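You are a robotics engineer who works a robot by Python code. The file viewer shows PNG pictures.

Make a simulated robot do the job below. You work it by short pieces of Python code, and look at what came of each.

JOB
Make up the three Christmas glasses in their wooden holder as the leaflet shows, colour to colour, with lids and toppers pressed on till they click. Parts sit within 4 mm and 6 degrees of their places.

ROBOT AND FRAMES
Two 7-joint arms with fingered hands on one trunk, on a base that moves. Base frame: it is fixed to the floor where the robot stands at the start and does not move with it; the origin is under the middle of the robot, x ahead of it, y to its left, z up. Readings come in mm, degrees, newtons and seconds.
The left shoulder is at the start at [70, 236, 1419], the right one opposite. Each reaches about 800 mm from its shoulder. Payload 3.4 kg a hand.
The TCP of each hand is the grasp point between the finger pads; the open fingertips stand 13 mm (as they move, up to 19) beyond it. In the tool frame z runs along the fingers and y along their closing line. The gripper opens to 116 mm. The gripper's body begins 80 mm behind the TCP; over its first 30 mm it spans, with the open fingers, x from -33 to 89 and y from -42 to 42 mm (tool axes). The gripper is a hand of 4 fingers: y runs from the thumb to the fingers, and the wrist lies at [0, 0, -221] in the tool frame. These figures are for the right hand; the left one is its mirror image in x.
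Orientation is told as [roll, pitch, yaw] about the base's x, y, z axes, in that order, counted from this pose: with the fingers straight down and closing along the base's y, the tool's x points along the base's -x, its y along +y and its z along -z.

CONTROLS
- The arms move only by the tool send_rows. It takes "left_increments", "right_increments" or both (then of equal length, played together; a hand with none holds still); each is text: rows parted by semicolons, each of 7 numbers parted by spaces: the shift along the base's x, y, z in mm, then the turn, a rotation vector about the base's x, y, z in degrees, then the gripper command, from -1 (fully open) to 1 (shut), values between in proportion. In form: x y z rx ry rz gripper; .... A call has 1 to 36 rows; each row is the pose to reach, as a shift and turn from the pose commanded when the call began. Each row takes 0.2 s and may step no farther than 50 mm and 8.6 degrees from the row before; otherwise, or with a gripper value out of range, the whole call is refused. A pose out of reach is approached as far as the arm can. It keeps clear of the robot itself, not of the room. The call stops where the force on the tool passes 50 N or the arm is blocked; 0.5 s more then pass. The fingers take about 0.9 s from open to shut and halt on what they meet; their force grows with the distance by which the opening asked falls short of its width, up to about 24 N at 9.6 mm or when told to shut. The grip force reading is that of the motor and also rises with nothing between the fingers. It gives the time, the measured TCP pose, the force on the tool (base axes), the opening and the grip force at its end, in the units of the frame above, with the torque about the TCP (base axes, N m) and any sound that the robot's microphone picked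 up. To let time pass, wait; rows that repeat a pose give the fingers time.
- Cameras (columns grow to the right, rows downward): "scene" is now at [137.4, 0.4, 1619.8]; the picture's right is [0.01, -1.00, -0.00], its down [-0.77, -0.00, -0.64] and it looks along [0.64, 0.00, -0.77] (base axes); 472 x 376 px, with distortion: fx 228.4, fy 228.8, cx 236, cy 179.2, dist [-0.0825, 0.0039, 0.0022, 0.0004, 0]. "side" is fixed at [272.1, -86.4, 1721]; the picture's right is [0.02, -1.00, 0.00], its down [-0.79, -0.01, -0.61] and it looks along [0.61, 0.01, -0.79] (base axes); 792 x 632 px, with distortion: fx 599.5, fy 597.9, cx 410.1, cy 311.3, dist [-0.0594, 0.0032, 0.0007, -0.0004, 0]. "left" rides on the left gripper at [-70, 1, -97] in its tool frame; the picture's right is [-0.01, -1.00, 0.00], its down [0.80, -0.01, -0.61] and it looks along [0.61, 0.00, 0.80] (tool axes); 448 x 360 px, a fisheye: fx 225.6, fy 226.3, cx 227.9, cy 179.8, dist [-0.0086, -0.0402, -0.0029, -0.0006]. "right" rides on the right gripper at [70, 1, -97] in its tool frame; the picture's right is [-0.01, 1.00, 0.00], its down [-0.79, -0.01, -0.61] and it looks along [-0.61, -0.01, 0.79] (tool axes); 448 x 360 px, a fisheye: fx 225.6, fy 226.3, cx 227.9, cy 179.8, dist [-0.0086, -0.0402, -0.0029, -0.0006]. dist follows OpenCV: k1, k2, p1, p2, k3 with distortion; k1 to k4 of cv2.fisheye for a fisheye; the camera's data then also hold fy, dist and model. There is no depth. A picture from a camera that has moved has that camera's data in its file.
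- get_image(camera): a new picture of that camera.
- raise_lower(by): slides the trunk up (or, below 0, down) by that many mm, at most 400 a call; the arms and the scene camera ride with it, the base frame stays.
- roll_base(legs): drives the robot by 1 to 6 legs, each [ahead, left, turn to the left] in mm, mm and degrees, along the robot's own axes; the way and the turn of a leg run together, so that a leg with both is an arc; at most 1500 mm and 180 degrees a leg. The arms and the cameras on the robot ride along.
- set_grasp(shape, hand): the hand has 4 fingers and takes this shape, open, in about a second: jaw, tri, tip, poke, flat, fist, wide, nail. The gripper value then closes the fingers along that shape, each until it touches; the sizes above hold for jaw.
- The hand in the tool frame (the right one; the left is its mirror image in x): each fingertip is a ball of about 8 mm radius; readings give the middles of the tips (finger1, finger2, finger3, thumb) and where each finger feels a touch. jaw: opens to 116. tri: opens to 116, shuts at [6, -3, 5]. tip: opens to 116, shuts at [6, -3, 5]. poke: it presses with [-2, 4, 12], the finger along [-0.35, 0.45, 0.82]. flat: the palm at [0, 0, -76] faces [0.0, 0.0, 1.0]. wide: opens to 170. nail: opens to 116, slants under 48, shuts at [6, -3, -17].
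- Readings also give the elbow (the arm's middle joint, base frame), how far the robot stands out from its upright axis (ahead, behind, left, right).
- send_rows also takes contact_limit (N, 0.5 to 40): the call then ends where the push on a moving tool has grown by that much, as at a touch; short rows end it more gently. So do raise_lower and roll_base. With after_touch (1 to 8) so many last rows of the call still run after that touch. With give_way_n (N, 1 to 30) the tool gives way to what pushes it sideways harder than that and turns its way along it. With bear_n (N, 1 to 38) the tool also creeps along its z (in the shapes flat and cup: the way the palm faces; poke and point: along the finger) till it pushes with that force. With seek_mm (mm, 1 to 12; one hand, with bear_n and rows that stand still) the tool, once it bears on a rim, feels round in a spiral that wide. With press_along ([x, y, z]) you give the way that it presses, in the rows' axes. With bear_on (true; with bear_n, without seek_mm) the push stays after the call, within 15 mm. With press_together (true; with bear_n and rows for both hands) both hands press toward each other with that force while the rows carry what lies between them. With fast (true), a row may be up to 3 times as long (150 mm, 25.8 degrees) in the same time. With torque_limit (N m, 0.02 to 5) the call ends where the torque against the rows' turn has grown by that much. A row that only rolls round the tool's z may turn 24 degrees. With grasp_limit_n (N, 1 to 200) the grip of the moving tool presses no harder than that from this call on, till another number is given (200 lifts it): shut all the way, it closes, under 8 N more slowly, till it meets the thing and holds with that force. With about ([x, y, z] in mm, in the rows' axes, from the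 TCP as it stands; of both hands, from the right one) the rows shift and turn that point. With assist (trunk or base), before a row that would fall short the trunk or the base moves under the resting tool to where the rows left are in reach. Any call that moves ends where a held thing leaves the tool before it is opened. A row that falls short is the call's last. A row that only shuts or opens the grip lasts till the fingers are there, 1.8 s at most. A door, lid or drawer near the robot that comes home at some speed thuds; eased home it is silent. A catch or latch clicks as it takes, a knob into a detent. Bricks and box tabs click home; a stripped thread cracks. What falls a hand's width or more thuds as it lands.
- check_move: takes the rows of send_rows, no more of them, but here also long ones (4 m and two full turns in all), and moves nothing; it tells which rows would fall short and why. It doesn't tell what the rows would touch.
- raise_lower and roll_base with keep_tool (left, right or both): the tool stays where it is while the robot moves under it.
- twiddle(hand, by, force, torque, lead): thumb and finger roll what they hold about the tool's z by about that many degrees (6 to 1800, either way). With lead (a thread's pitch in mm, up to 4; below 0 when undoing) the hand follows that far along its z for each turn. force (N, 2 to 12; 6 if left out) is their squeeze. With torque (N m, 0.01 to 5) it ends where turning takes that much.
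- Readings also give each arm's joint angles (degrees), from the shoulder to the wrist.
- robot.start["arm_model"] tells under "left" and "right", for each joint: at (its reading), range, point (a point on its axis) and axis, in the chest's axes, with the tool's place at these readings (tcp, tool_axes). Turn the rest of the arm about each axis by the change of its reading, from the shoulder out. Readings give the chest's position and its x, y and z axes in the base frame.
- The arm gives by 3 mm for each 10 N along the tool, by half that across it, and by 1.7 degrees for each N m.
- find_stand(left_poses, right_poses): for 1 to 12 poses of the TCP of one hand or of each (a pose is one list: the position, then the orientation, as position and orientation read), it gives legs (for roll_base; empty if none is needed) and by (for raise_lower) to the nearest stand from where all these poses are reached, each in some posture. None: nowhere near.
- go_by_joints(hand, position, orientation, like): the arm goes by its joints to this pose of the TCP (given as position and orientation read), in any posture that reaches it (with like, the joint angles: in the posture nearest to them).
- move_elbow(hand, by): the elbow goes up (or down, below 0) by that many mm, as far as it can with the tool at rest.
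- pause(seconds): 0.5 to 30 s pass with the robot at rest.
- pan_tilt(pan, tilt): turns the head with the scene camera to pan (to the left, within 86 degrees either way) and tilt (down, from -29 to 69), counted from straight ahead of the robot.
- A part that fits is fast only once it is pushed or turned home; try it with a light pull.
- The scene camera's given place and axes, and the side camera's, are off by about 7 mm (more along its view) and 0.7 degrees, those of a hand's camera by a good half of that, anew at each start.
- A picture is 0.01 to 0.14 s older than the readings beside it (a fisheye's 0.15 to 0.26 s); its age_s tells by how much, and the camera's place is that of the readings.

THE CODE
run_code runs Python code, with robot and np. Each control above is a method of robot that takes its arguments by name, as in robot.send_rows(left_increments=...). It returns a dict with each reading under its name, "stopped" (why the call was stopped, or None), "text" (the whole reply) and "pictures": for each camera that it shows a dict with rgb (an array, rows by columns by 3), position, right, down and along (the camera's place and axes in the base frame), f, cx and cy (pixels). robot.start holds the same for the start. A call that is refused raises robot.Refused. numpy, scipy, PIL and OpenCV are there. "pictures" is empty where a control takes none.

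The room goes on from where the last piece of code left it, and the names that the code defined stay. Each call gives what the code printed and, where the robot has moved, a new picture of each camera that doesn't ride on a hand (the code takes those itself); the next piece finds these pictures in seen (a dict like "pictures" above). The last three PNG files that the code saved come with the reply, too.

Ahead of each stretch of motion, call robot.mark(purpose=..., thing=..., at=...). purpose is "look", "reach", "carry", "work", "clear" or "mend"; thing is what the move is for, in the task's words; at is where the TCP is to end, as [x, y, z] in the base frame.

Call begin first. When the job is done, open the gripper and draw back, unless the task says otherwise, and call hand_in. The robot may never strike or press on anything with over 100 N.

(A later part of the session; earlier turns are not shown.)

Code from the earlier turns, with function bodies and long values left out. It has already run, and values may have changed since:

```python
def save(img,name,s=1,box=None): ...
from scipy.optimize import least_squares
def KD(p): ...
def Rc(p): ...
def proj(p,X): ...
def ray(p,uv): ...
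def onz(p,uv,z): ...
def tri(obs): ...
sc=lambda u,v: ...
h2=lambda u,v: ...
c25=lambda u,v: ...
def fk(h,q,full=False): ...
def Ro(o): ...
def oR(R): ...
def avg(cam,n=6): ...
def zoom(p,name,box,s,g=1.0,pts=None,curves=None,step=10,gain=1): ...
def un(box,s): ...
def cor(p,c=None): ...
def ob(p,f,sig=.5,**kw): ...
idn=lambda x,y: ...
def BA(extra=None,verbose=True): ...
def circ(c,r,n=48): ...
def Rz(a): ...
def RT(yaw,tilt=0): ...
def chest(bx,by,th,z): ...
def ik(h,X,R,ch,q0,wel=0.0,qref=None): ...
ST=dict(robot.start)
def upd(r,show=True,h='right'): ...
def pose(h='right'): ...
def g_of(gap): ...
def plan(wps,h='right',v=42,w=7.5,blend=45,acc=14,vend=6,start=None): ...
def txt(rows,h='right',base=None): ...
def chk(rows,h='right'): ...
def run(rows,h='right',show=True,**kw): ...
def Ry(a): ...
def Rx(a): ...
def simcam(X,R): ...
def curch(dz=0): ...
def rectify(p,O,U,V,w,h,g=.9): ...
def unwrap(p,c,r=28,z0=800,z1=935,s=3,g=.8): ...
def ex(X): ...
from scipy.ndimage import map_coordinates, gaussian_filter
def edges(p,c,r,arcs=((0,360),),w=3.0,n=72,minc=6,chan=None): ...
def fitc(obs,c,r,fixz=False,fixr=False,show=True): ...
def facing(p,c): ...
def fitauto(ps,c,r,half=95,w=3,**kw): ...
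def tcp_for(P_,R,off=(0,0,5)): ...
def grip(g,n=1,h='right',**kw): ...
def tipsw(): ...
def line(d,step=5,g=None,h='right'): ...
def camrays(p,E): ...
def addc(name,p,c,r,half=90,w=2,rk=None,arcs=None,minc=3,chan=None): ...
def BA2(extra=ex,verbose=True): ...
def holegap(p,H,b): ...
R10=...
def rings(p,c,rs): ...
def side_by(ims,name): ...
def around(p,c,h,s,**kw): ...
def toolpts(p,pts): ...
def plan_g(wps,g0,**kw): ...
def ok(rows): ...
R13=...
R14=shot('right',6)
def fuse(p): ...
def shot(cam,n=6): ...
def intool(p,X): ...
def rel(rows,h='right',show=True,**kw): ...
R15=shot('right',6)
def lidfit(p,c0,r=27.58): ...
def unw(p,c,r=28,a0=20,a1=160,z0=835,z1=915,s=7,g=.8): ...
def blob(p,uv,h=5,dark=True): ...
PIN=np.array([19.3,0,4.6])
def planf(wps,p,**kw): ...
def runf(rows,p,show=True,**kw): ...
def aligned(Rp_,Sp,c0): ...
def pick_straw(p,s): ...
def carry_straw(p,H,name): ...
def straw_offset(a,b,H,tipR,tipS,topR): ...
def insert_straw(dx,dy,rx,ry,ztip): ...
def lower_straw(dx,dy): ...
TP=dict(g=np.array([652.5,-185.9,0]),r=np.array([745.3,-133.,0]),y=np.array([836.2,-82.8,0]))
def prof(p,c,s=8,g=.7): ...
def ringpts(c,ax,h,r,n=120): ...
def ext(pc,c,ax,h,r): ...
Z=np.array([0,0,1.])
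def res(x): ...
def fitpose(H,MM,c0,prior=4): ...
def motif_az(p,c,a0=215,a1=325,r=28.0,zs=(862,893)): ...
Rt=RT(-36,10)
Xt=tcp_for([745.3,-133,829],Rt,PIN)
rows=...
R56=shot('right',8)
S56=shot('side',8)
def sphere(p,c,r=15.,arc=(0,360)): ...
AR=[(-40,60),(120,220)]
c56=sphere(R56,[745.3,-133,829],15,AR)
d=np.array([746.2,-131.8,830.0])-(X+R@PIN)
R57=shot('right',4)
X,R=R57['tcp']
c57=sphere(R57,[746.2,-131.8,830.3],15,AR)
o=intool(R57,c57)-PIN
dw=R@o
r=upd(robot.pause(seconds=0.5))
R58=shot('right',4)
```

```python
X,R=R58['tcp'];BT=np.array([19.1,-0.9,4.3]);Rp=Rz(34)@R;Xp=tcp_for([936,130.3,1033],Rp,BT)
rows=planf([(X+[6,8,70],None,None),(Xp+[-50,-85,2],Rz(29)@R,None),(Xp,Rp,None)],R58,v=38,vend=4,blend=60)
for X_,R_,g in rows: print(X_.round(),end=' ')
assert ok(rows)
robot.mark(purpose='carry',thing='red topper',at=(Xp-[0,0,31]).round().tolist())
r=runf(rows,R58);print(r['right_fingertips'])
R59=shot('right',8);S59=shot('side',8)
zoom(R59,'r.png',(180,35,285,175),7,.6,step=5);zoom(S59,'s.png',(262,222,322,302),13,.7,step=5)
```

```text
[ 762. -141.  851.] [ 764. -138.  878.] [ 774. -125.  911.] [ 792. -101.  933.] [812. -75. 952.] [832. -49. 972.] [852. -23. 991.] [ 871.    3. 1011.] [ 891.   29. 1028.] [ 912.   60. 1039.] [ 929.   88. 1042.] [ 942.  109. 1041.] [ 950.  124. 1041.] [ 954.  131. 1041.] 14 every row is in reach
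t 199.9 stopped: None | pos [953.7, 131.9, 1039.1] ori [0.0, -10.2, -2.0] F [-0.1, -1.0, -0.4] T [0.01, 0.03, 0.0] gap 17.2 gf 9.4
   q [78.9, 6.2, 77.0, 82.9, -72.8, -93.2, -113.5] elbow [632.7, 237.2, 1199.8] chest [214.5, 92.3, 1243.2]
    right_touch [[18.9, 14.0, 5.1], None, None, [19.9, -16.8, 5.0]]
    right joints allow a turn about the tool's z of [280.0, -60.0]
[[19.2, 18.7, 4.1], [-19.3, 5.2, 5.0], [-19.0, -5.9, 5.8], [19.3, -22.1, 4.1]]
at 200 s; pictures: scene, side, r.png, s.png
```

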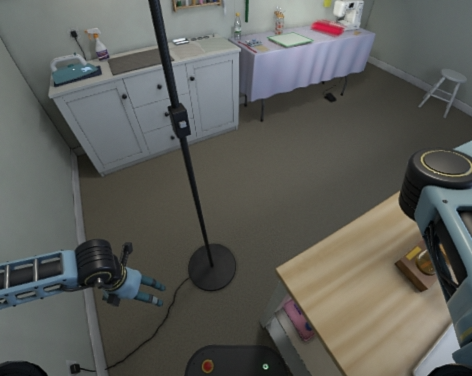

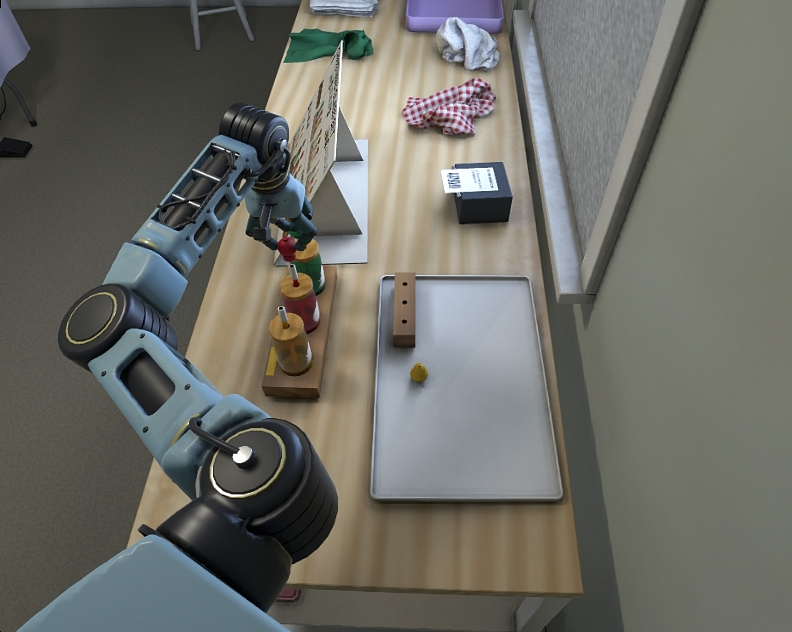

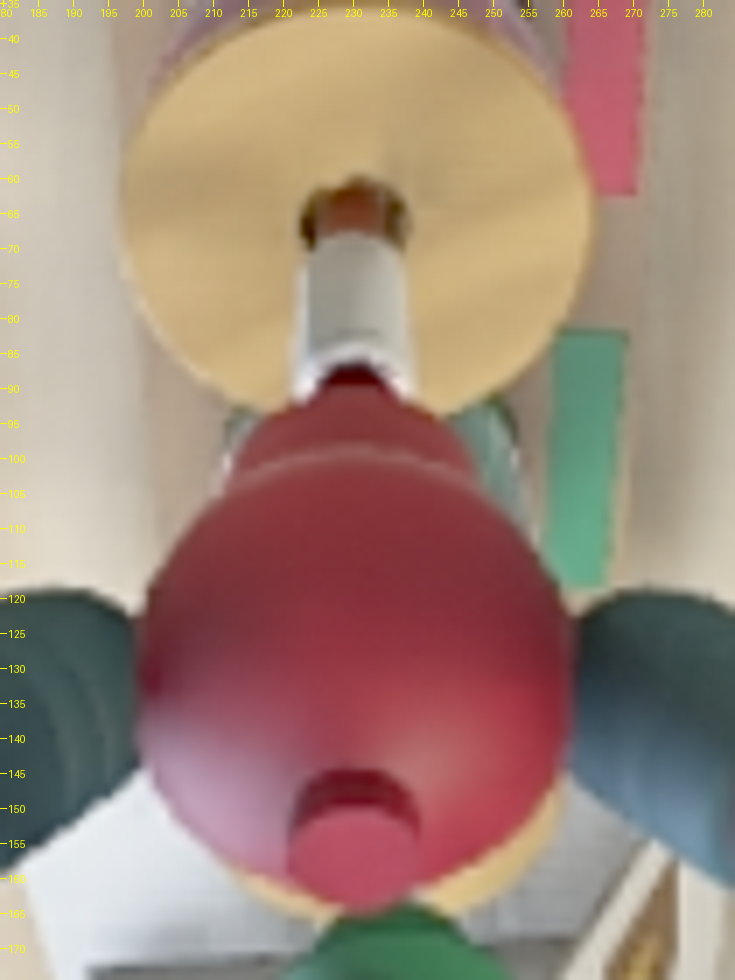

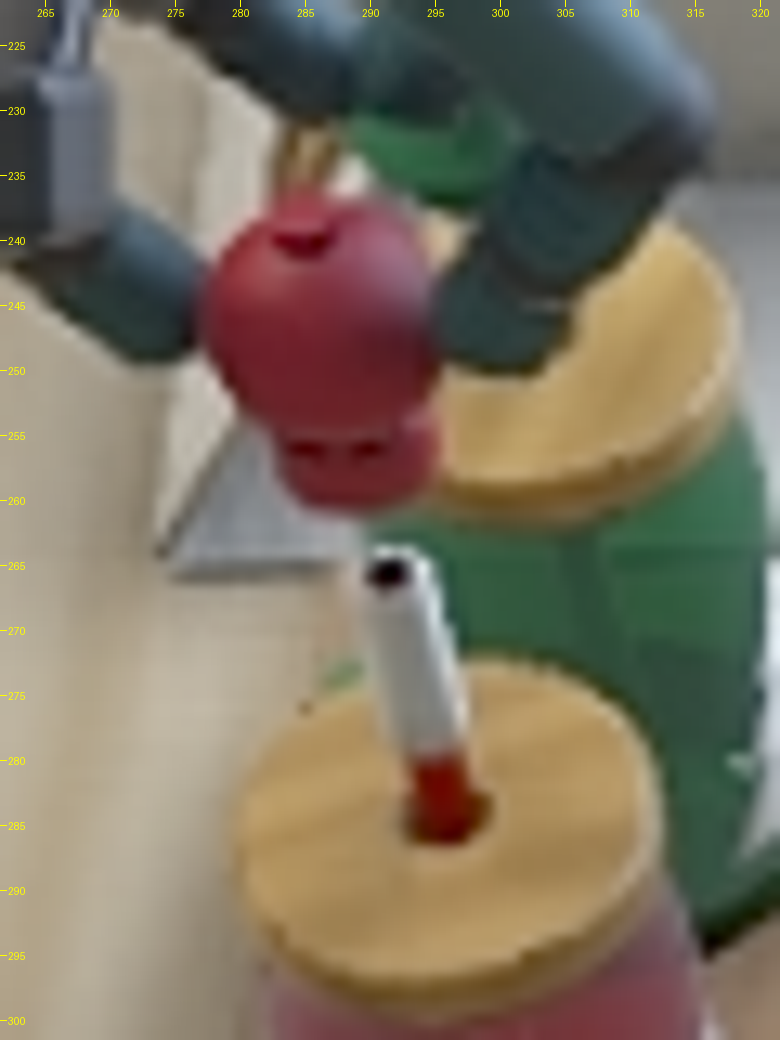

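```python
hole,Ra,Sa=aligned(R59,S59,[934.5,130.5,939.8])
X,R=R59['tcp'];ball=X+R@BT;b2,e2=tri([(Ra,(230.3,130.7)),(Sa,(286.3,246))]);print('ball',ball,b2,e2)
st,e=tri([(Ra,(230.0,90.9)),(Sa,(291.4,265.6))]);print('straw top',st,e,onz(Ra,(230,90.9),987.5))
print('base near edge',ext(Ra,ball-[0,0,24],Z,0,10),ext(Sa,ball-[0,0,24],Z,0,10))
```

```text
c [935.3 131.1 939.8] r 27.58 n 63 med 0.32
c [934.7 130.2 939.8] r 27.58 n 36 med 0.19
ball [ 936.47  130.99 1031.1 ] [ 933.1  131.1 1035.2] [[-0.2, 0.3], [-0.1, 0.1]]
straw top [935.8 131.  986.4] [[0.0, -0.0], [0.0, -0.0]] [935.33 130.97 987.5 ]
base near edge {'t': np.float64(91.32885439432503), 'b': np.float64(122.00436192601649), 'l': np.float64(212.2534601799611), 'r': np.float64(247.96644263943475), 'm': np.float64(230.10995140969794)} {'t': np.float64(252.22975681644954), 'b': np.float64(261.26019816570124), 'l': np.float64(283.261668335938), 'r': np.float64(295.653412383703), 'm': np.float64(289.45754035982054)}
at 200 s; pictures: none, as the robot has not moved
```

```python
robot.mark(purpose='work',thing='red topper: press on till it clicks',at=[954,132,1008])
r=rel([(0,0.2,-4,1),(0,0.2,-9,1),(0,0.2,-14,1)]+[(0,0.2,-17.5-3*i,1) for i in range(9)],contact_limit=6)
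print(r['right_fingertips'])
R60=shot('right',6);S60=shot('side',6);print(R60['tcp'][0]-R59['tcp'][0])
ims=[zoom(S60,None,(272,243,312,300),13,.7,step=5)]
if 'snap' in str(r.get('heard')):
    robot.mark(purpose='work',thing='red topper: check with a light pull',at=[954,132,1015])
    r=rel([(0,0,4,1),(0,0,8,1),(0,0,8,1)]);S61=shot('side',6);R61=shot('right',4);ims.append(zoom(S61,None,(272,243,312,300),13,.7,step=5))
side_by(ims,'a.png');zoom(R60,'r.png',(180,35,285,175),5,.6,step=5)
```

```text
t 202.8 stopped: stopped in row 12 (right hand): the force on the tool changed by as much as was asked; the commanded pose now lies on the row's line, as far along as the tool got | pos [954.1, 131.1, 1008.2] ori [0.1, -10.1, -2.0] F [0.4, 1.0, 2.6] T [-0.01, 0.04, 0.0] gap 17.6 gf 9.9
   q [77.2, 5.8, 80.5, 82.6, -71.6, -89.6, -113.5] elbow [633.5, 238.0, 1188.3] chest [214.9, 91.8, 1241.8]
    right_touch [[18.6, 14.0, 5.0], None, None, [19.5, -15.6, 5.1]]
    right joints allow a turn about the tool's z of [280.0, -60.0]
    heard snap
    stopped in row 12 (right hand) the force on the tool changed by as much as was asked; the commanded pose now lies on the row's line, as far along as the tool got
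[[19.2, 18.7, 4.1], [-19.3, 5.2, 5.0], [-19.0, -5.9, 5.8], [19.3, -22.1, 4.1]]
[ -0.41  -0.4  -30.46]
t 203.6 stopped: None | pos [955.1, 130.7, 1014.2] ori [0.1, -10.2, -2.0] F [-0.7, -0.5, -1.3] T [-0.03, 0.01, -0.05] gap 17.6 gf 10.0
   q [77.7, 5.9, 79.8, 82.7, -72.0, -90.3, -113.6] elbow [631.2, 237.0, 1192.6] chest [215.0, 91.8, 1241.8]
    right_touch [[19.9, 13.7, 5.8], None, None, [18.8, -15.9, 5.0]]
    right joints allow a turn about the tool's z of [280.0, -60.0]
at 204 s; pictures: scene, side, a.png, r.png
```

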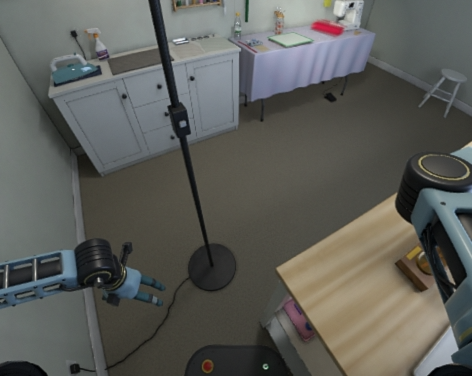

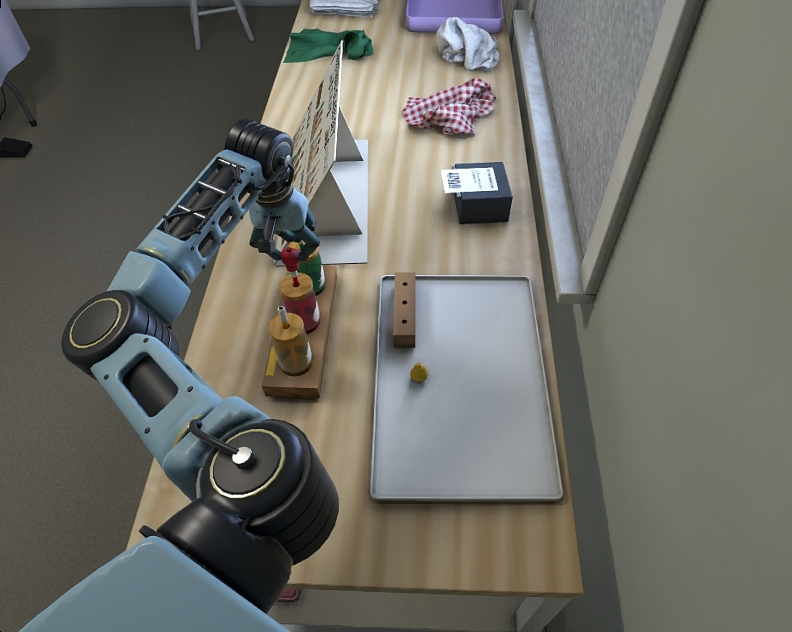

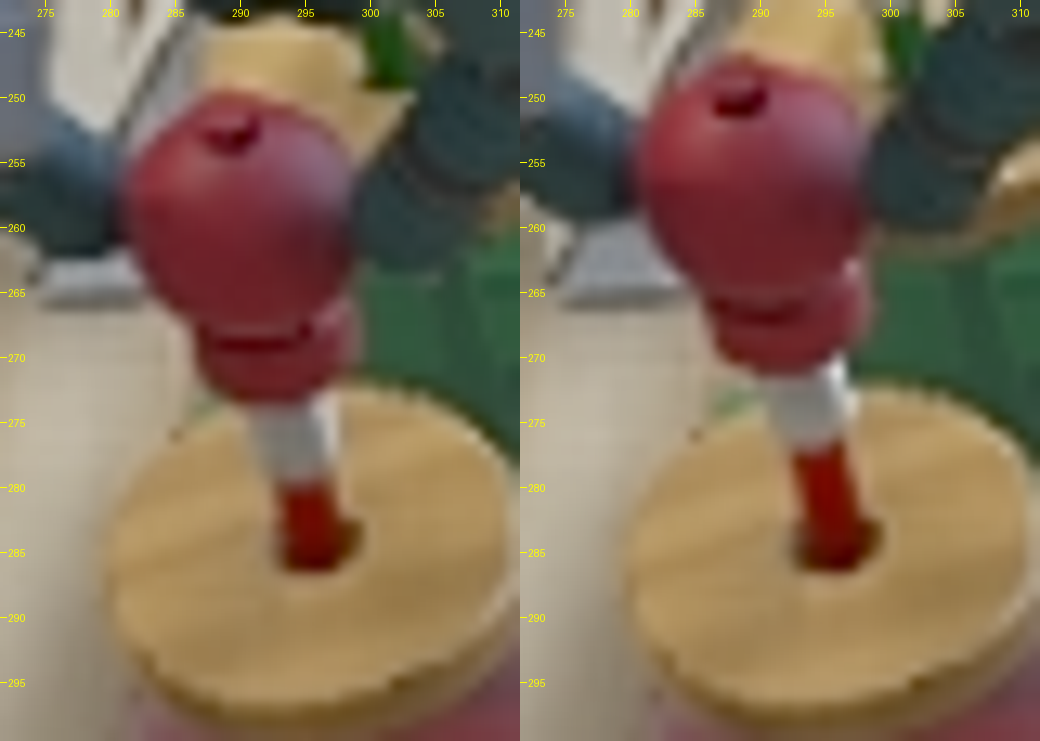

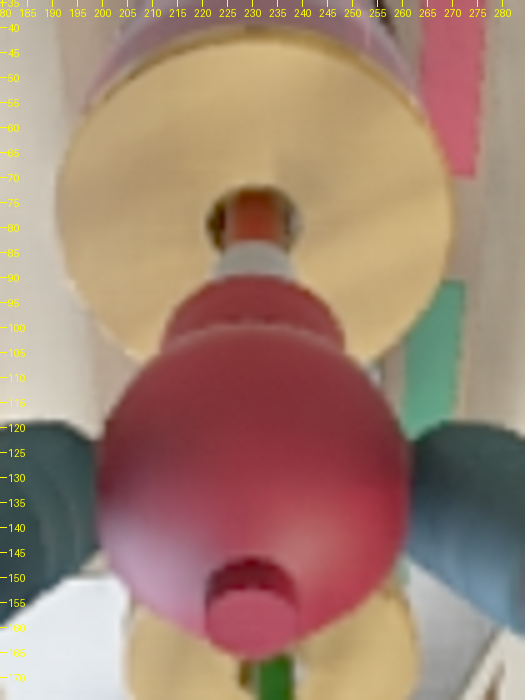

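```python
print(pose()); print(TP, PIN)
```

```text
(array([ 955.1,  130.7, 1014.2]), array([[-0.98,  0.03,  0.18],
       [ 0.03,  1.  , -0.  ],
       [-0.18,  0.  , -0.98]]))
{'g': array([ 652.5, -185.9,    0. ]), 'r': array([ 745.3, -133. ,    0. ]), 'y': array([836.2, -82.8,   0. ])} [19.3  0.   4.6]
at 204 s; pictures: none, as the robot has not moved
```

```python
X,R=pose()
robot.mark(purpose='carry',thing='red topper with its straw, back down into the red glass',at=[float(X[0]),float(X[1]),float(X[2]-6)])
rel([(0,0,-3,1),(0,0,-6,1)])
X,R=pose()
robot.mark(purpose='clear',thing='red topper',at=[float(X[0]),float(X[1]),float(X[2])])
grip(g_of(46))
print(tipsw())
S=shot('side');Rp=shot('right')
side_by([zoom(S,None,(230,170,360,380),4),zoom(Rp,None,(100,60,360,360),3)],'a.png')
print(ST['right_joint angles'])
```

```text
t 204.4 stopped: None | pos [953.8, 131.1, 1008.5] ori [0.1, -10.2, -2.0] F [0.0, -0.6, -0.4] T [-0.03, -0.02, 0.01] gap 17.6 gf 9.8
   q [77.1, 5.7, 80.3, 82.8, -71.5, -89.7, -113.5] elbow [631.5, 232.8, 1187.9] chest [215.2, 91.8, 1241.8]
    right_touch [[18.8, 13.3, 5.4], None, None, [18.7, -15.6, 4.8]]
    right joints allow a turn about the tool's z of [280.0, -60.0]
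t 205.6 stopped: None | pos [953.8, 131.0, 1008.6] ori [0.1, -10.2, -2.0] F [0.0, 0.2, 0.4] T [-0.01, 0.0, 0.0] gap 45.9 gf 0.0
   q [77.1, 5.7, 80.3, 82.8, -71.5, -89.8, -113.5] elbow [631.5, 232.8, 1187.9] chest [215.2, 91.8, 1241.8]
    right_mean force [-0.08, -0.23, 0.08]
    right joints allow a turn about the tool's z of [280.0, -60.0]
[[ 937.61  162.99 1000.26]
 [ 974.42  161.01 1007.19]
 [ 972.31   99.64 1006.99]
 [ 934.99  100.85 1000.48]]
[77.1, 5.7, 80.3, 82.8, -71.5, -89.8, -113.5]
at 206 s; pictures: scene, side, a.png
```

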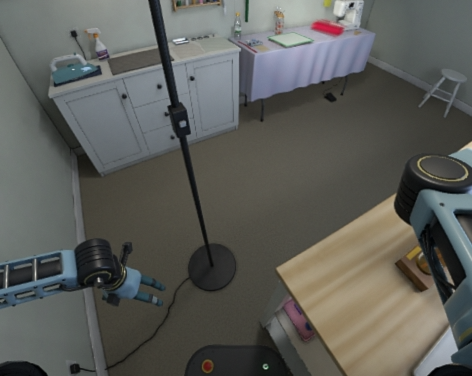

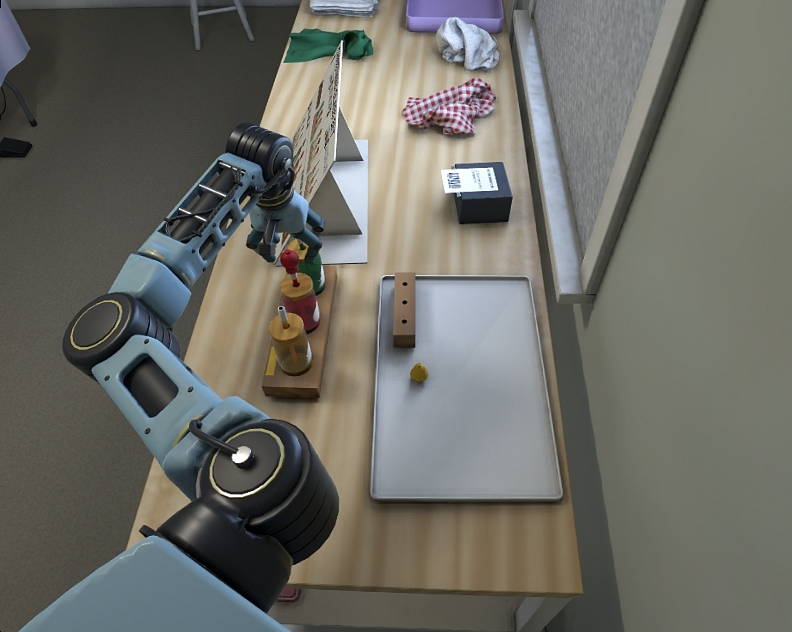

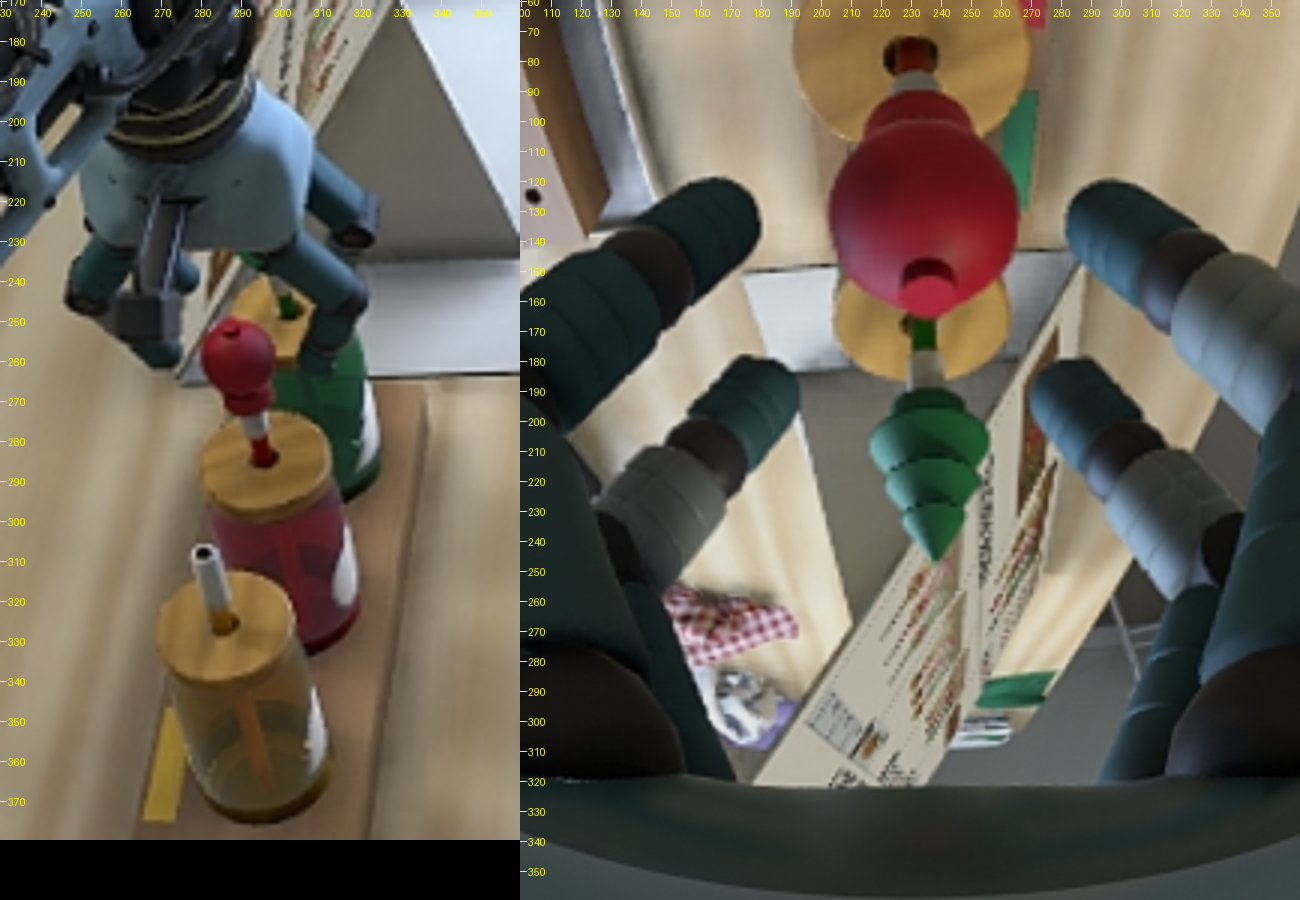

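```python
Sc=cor(S)
c=np.array([836.2,-82.8,806.])
cur=[proj(Sc,ringpts(c,np.array([0,0,1.]),h,r)) for h,r in [(0,10),(11,16),(22,11),(30,9.5)]]
side_by([zoom(S,None,(400,352,440,392),14,g=.7),zoom(S,None,(400,352,440,392),14,g=.7,curves=cur)],'a.png')
Ry_=RT(-42,10)
Pb=np.array([836.2,-82.8,832.])
Xh=tcp_for(Pb+[0,0,45],Ry_,PIN)
X,R=pose()
rows=plan([(X+[0,0,62],None,g_of(46)),(np.array([900,-20,1050.]),RT(-25,10),None),(Xh+[0,0,60],Ry_,g_of(44)),(Xh,Ry_,g_of(44))])
ok(rows)
for a in rows: print(a[0].round(0),end=' ')
Xg=tcp_for(Pb,Ry_,PIN)
for t in [[19,30,5],[-19,30,5],[-19,-30,5],[19,-30,5]]: print((Xg+Ry_@np.array(t)).round(1))
```

```text
13 every row is in reach
[ 954.  131. 1021.] [ 954.  131. 1046.] [ 945.  108. 1067.] [ 932.   70. 1062.] [ 918.   32. 1057.] [ 904.   -5. 1048.] [ 889.  -36. 1027.] [874. -58. 997.] [860. -80. 966.] [851. -93. 937.] [850. -95. 912.] [850. -95. 895.] [850. -95. 885.] [856.5 -60.7 831.7]
[884.4 -85.8 838.3]
[ 844.2 -130.4  838.3]
[ 816.4 -105.3  831.7]
at 206 s; pictures: scene, side, a.png
```

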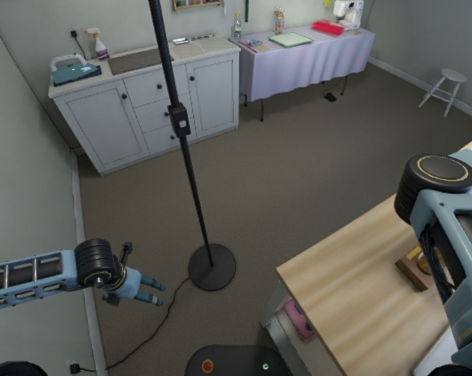

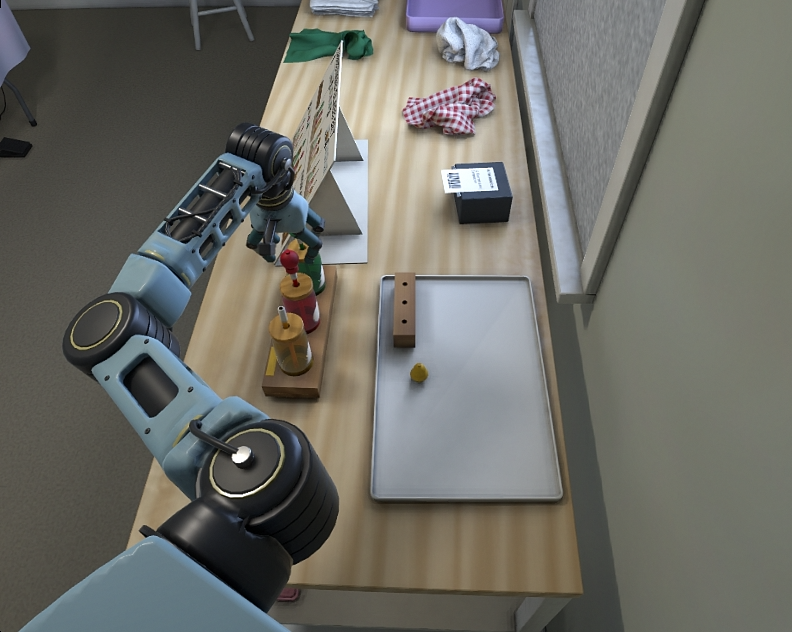

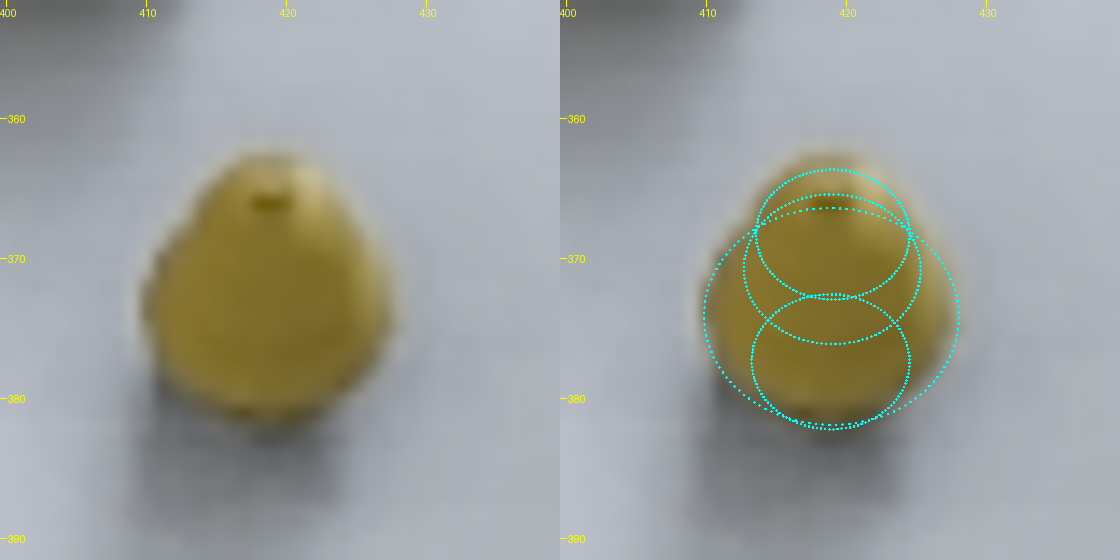

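```python
robot.mark(purpose='reach',thing='yellow bell topper',at=[float(v) for v in Xg])
run(rows)
S=shot('side');Rp=shot('right');Sc=cor(S);Rc_=cor(Rp)
cur=lambda pc:[proj(pc,ringpts(c,np.array([0,0,1.]),h,r)) for h,r in [(0,10),(11,16),(22,11),(30,9.5)]]
u=proj(Rc_,c+[0,0,20])[0];print(u)
b=(u[0]-40,u[1]-40,u[0]+40,u[1]+40)
side_by([zoom(Rp,None,b,8,g=.7),zoom(Rp,None,b,8,g=.7,curves=cur(Rc_))],'a.png')
zoom(Rp,'b.png',(0,0,448,360),2,step=50)
print(Rp['tcp'][0],tipsw())
```

```text
t 208.7 stopped: None | pos [850.5, -95.3, 885.1] ori [0.0, -9.8, -42.1] F [0.6, -0.6, 0.1] T [-0.01, -0.02, 0.03] gap 44.1 gf 0.1
   q [66.0, 16.1, 105.3, 102.5, -62.3, -78.3, -110.2] elbow [655.6, 182.2, 1128.6] chest [213.5, 90.7, 1238.8]
    right joints allow a turn about the tool's z of [290.0, -150.0]
[230.47  86.85]
[850.54 -95.02 885.22] [[ 858.68  -60.37  876.83]
 [ 885.11  -86.55  884.36]
 [ 844.72 -130.65  883.18]
 [ 818.15 -105.29  877.75]]
at 209 s; pictures: scene, side, a.png, b.png
```

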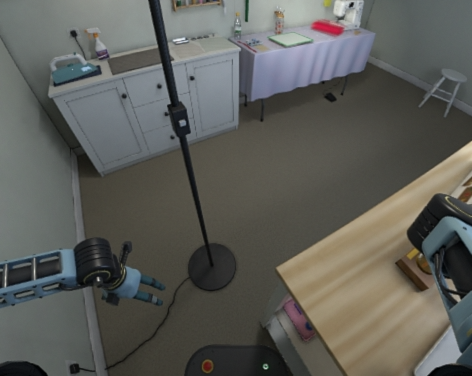

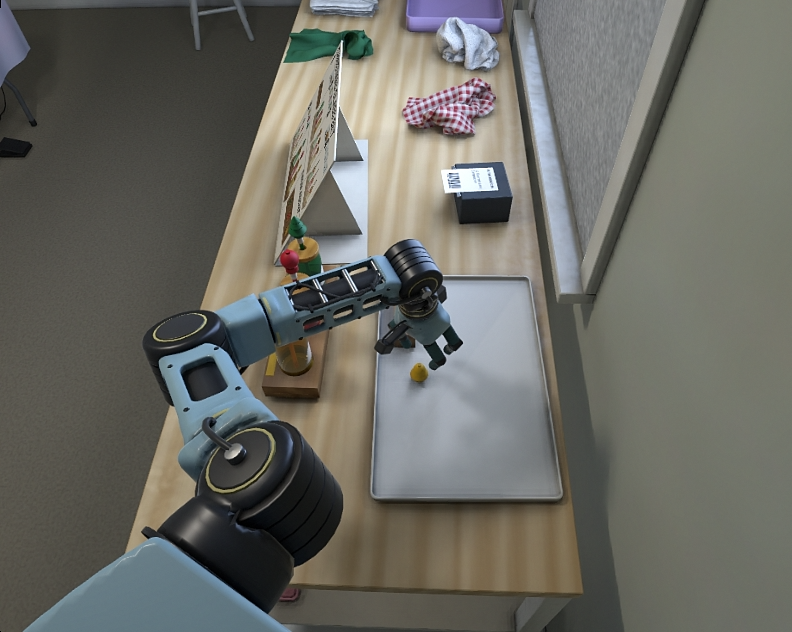

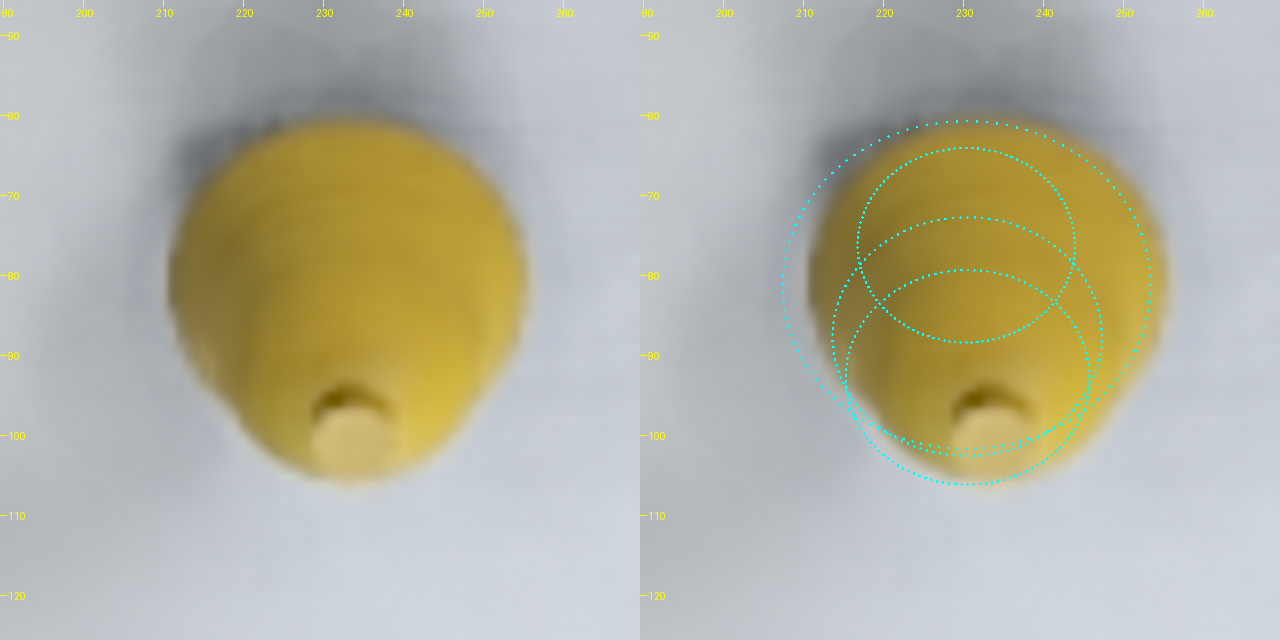

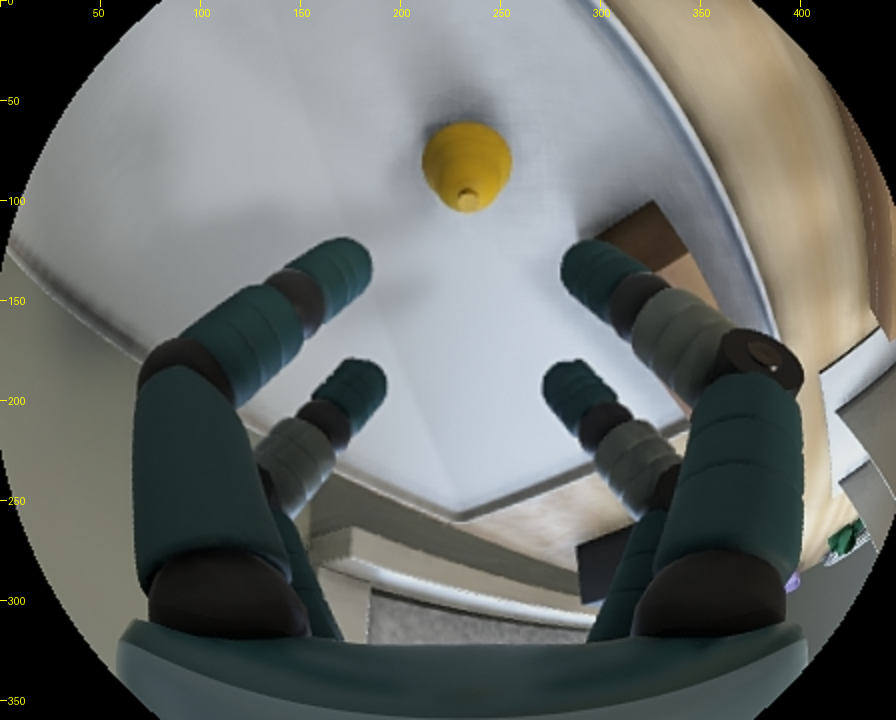

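```python
a=onz(Rc_,(233.0,81.0),817);print(a)
print('knob',tri([(Rc_,(234,100.8)),(Sc,(418.8,364.2))]))
print('tips mid px',proj(Rc_,tipsw()[[0,3]]))
Pb=np.array([a[0],a[1],832.])
Xg=tcp_for(Pb,Ry_,PIN);print(Xg)
rows=planf([(Xg,Ry_,g_of(44))],Rp,v=20,vend=4)
robot.mark(purpose='reach',thing='yellow bell topper',at=[float(v) for v in Xg])
runf(rows,Rp,contact_limit=6)
S=shot('side');Rp=shot('right');Sc=cor(S);Rc_=cor(Rp)
c=np.array([a[0],a[1],806.])
u=proj(Rc_,c+[0,0,20])[0];print(u)
b=(u[0]-75,u[1]-50,u[0]+75,u[1]+50)
side_by([zoom(Rp,None,b,6,g=.7,curves=cur(Rc_),pts=proj(Rc_,tipsw()[[0,3]])),zoom(S,None,(385,340,455,400),7,g=.7)],'a.png')
print(Rp['tcp'][0],tipsw())
```

```text
[836.9  -81.02 817.  ]
knob (array([838.5, -82.1, 845. ]), [[0.0, 0.5], [-0.1, 0.1]])
tips mid px [[294.87 133.7 ]
 [171.87 134.26]]
[850.43 -93.2  839.88]
t 210.9 stopped: None | pos [850.2, -92.9, 839.0] ori [0.0, -9.8, -42.1] F [0.5, 0.0, -0.1] T [0.01, 0.03, 0.02] gap 44.1 gf 0.1
   q [62.4, 16.1, 111.2, 97.3, -58.6, -72.6, -108.7] elbow [651.9, 178.3, 1113.8] chest [214.7, 91.1, 1242.8]
    right joints allow a turn about the tool's z of [290.0, -160.0]
[231.9  124.15]
[850.73 -93.45 839.32] [[ 858.38  -57.97  830.73]
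 [ 884.81  -84.15  838.26]
 [ 844.42 -128.25  837.08]
 [ 817.85 -102.89  831.65]]
at 211 s; pictures: scene, side, a.png
```

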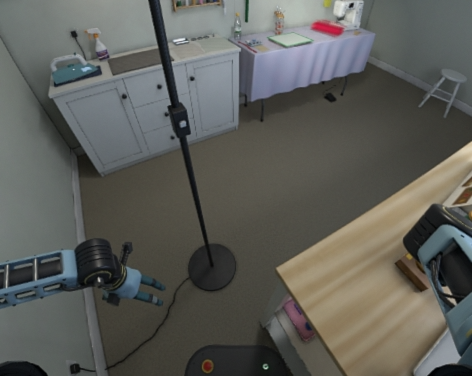

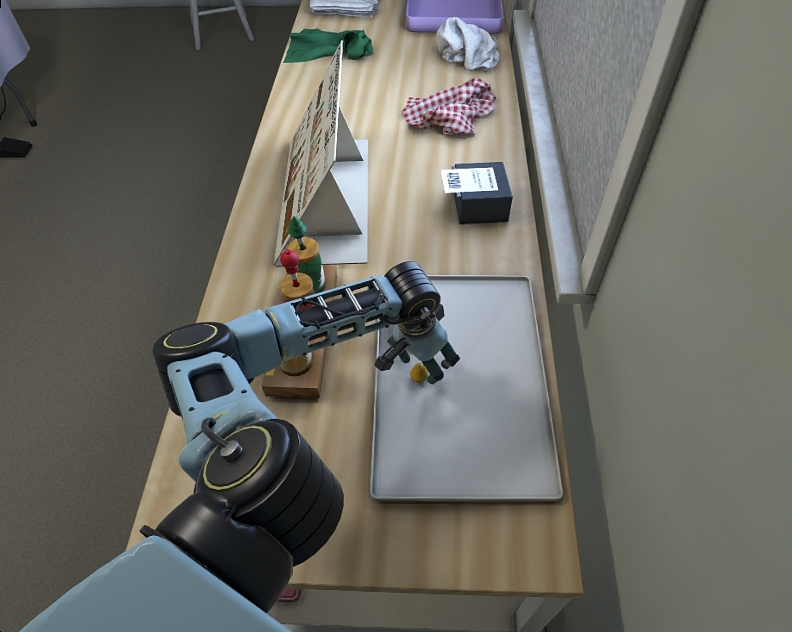

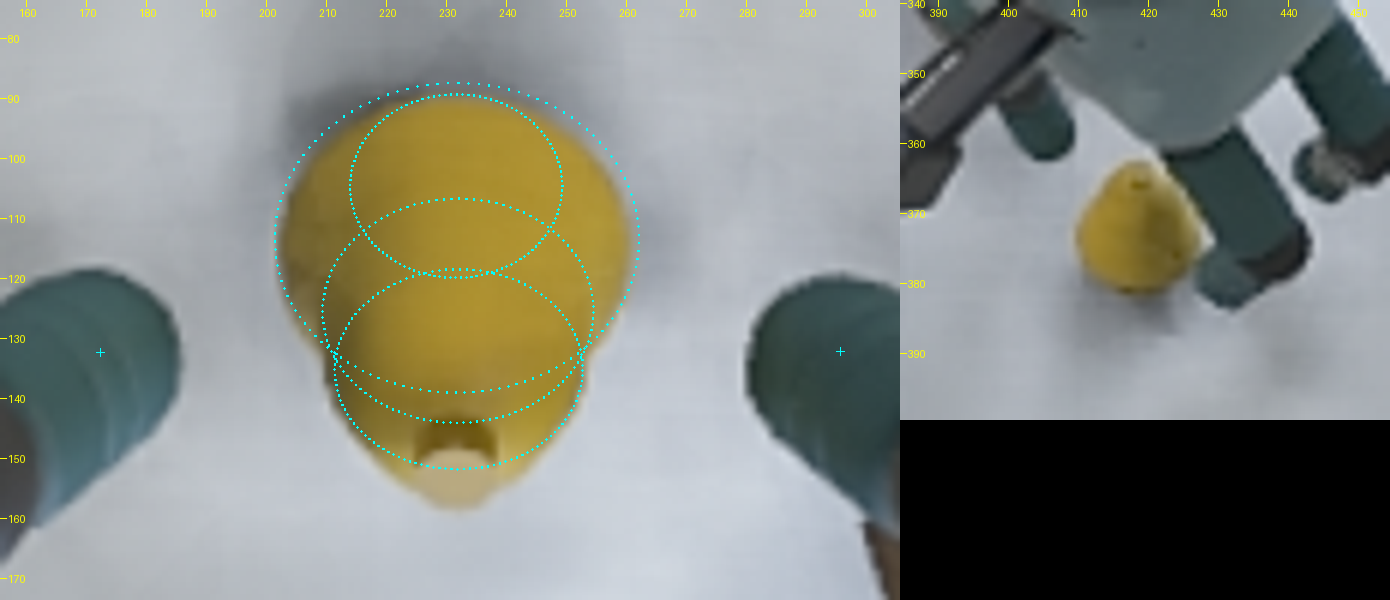

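```python
Xf,Rf=Rp['tcp']
for z in (815,817,819): 
    P=onz(Rc_,(231.2,114.5),z);print('rim',z,P.round(1))
for z in (843,845,847,849):
    P=onz(Rc_,(231.5,153.3),z);print('knob',z,P.round(1))
print(tri([(Rc_,(231.5,153.3)),(Sc,(418.8,364.2))]))
print('pinch',(Xf+Rf@np.array([18.9,0,5.2])).round(1))
print('by image', onz(Rc_,(233,134.4),831.5).round(1))
zoom(Rp,'a.png',(180,80,290,170),10,g=.8)
```

```text
rim 815 [837.4 -81.9 815. ]
rim 817 [836.5 -81.1 817. ]
rim 819 [835.6 -80.3 819. ]
knob 843 [840.1 -84.2 843. ]
knob 845 [838.8 -83.1 845. ]
knob 847 [837.5 -82.  847. ]
knob 849 [836.2 -80.8 849. ]
(array([837.9, -82.3, 846.4]), [[-0.0, -0.0], [0.0, -0.0]])
pinch [837.6 -81.6 831. ]
by image [839.  -82.2 831.5]
at 211 s; pictures: a.png
```

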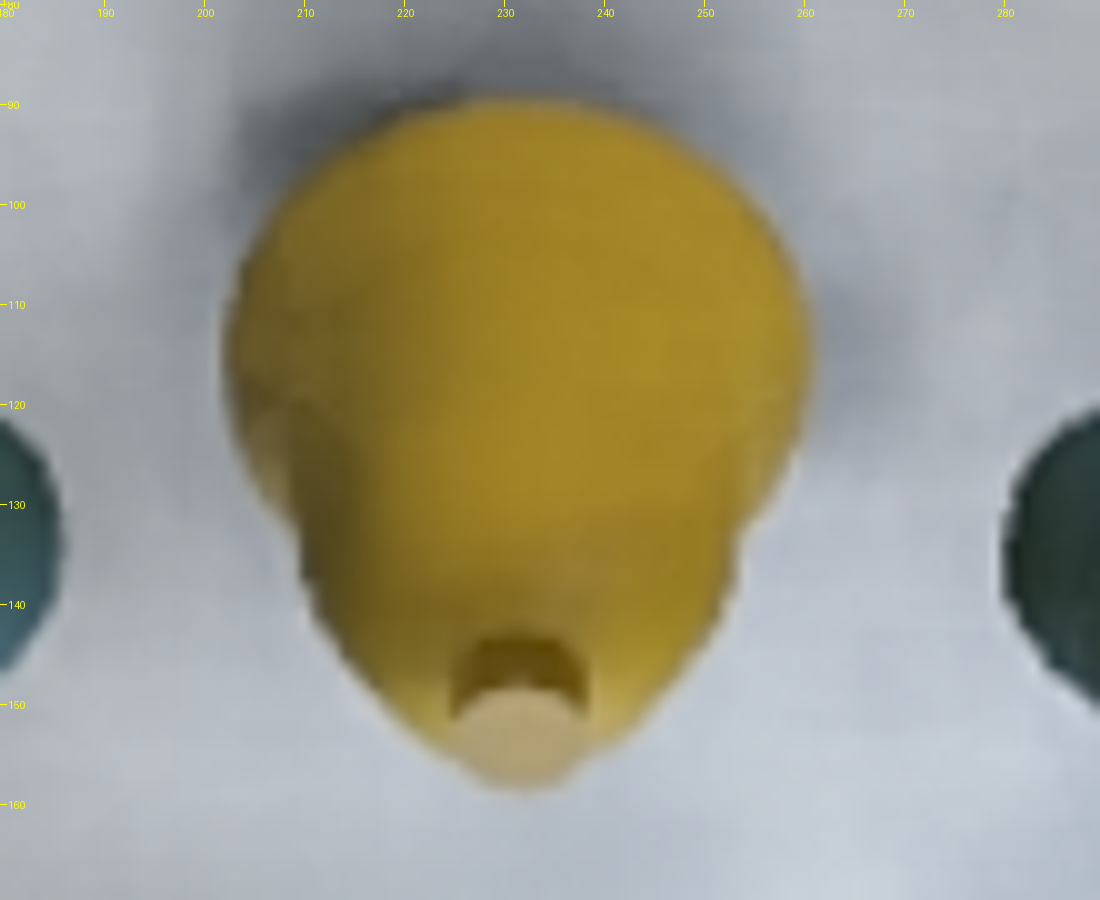

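```python
grip(1,grasp_limit_n=11)
S=shot('side');Rp=shot('right');Sc=cor(S);Rc_=cor(Rp)
side_by([zoom(Rp,None,(170,75,300,175),7,g=.7),zoom(S,None,(385,340,455,400),7,g=.7)],'a.png')
```

```text
t 212.7 stopped: None | pos [850.0, -93.2, 839.3] ori [0.0, -9.8, -42.1] F [-0.4, 0.4, 0.2] T [0.0, 0.05, 0.0] gap 11.8 gf 4.6
   q [62.4, 16.1, 111.2, 97.4, -58.5, -72.6, -108.8] elbow [651.9, 178.3, 1113.8] chest [214.7, 91.1, 1242.8]
    right_mean force [-0.03, -0.03, 0.1]
    right_touch [[18.6, 12.0, 6.7], None, None, [18.8, -10.2, 6.8]]
    right joints allow a turn about the tool's z of [290.0, -160.0]
at 213 s; pictures: scene, side, a.png
```

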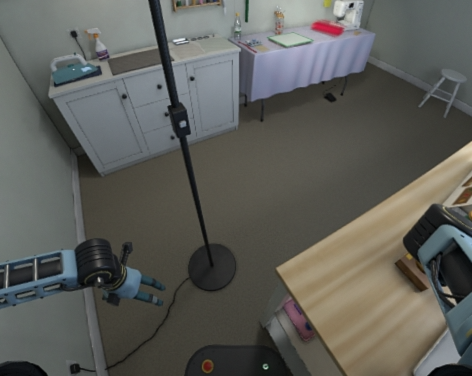

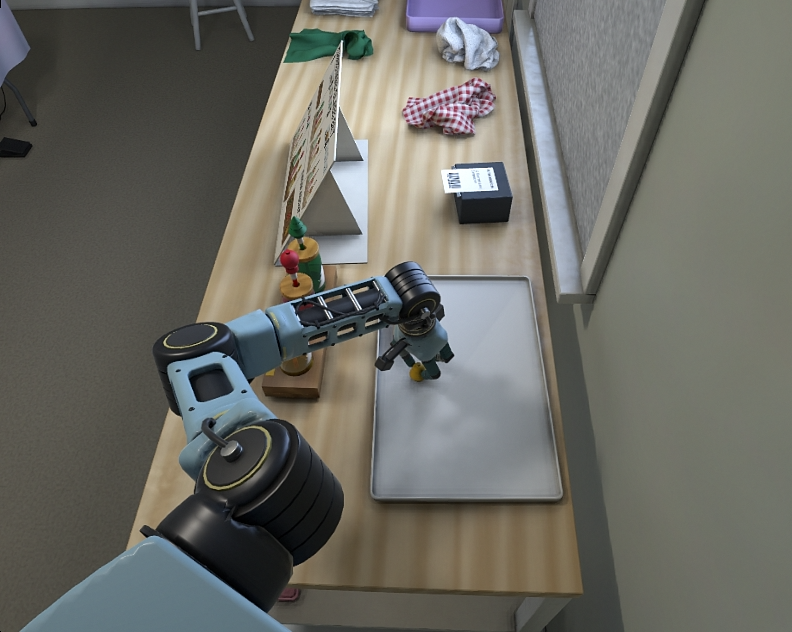

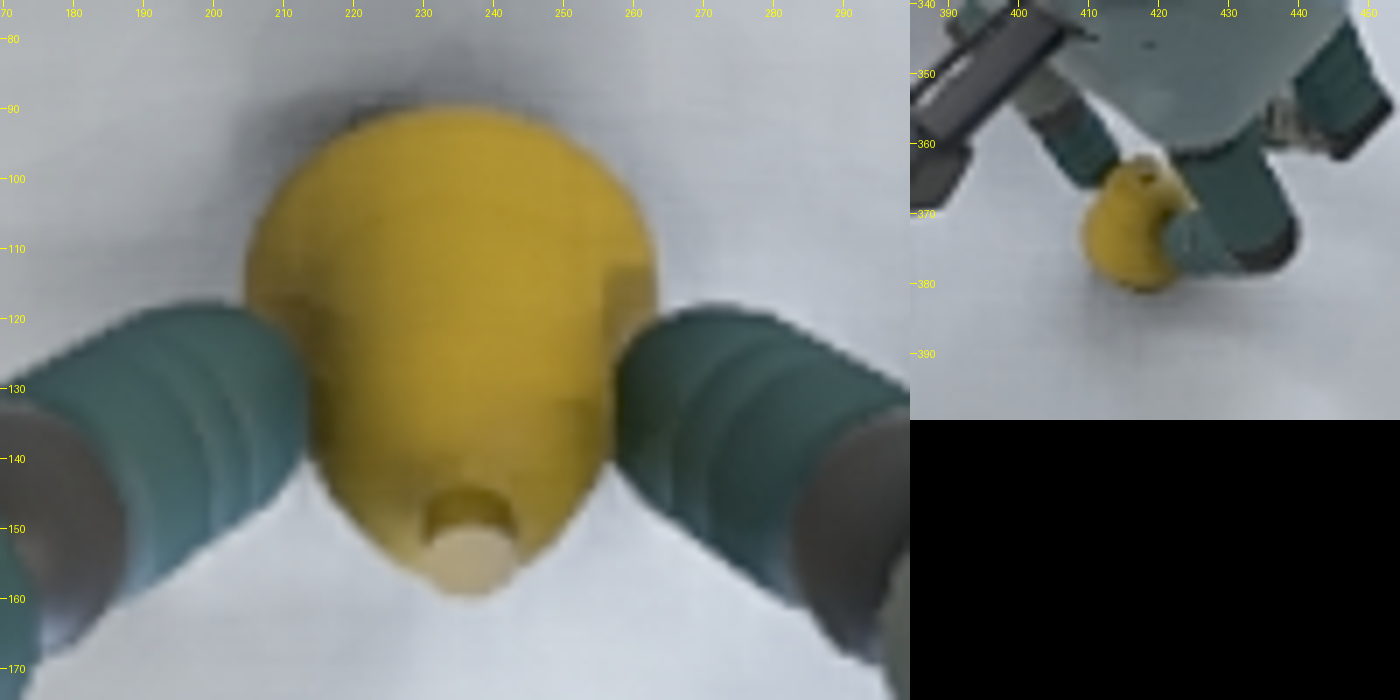

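```python
R0p=Rp
robot.mark(purpose='carry',thing='yellow bell topper',at=[866.,134.,1040.])
rel([(0,0,1,1),(0,0,4,1),(0,0,9,1),(0,0,15,1)])
S=shot('side');Rp=shot('right');Sc=cor(S);Rc_=cor(Rp)
side_by([zoom(Rp,None,(170,75,300,175),7,g=.7),zoom(S,None,(385,335,455,395),7,g=.7)],'a.png')
```

```text
t 214.0 stopped: None | pos [850.4, -93.0, 855.0] ori [0.0, -9.8, -42.1] F [0.0, -0.3, 0.2] T [0.01, -0.01, 0.03] gap 11.8 gf 11.0
   q [63.5, 15.9, 109.4, 99.3, -59.5, -74.4, -109.2] elbow [649.5, 181.7, 1118.5] chest [214.6, 91.1, 1242.8]
    right_touch [[18.8, 11.8, 5.5], None, None, [18.9, -9.5, 6.3]]
    right joints allow a turn about the tool's z of [290.0, -160.0]
at 214 s; pictures: scene, side, a.png
```

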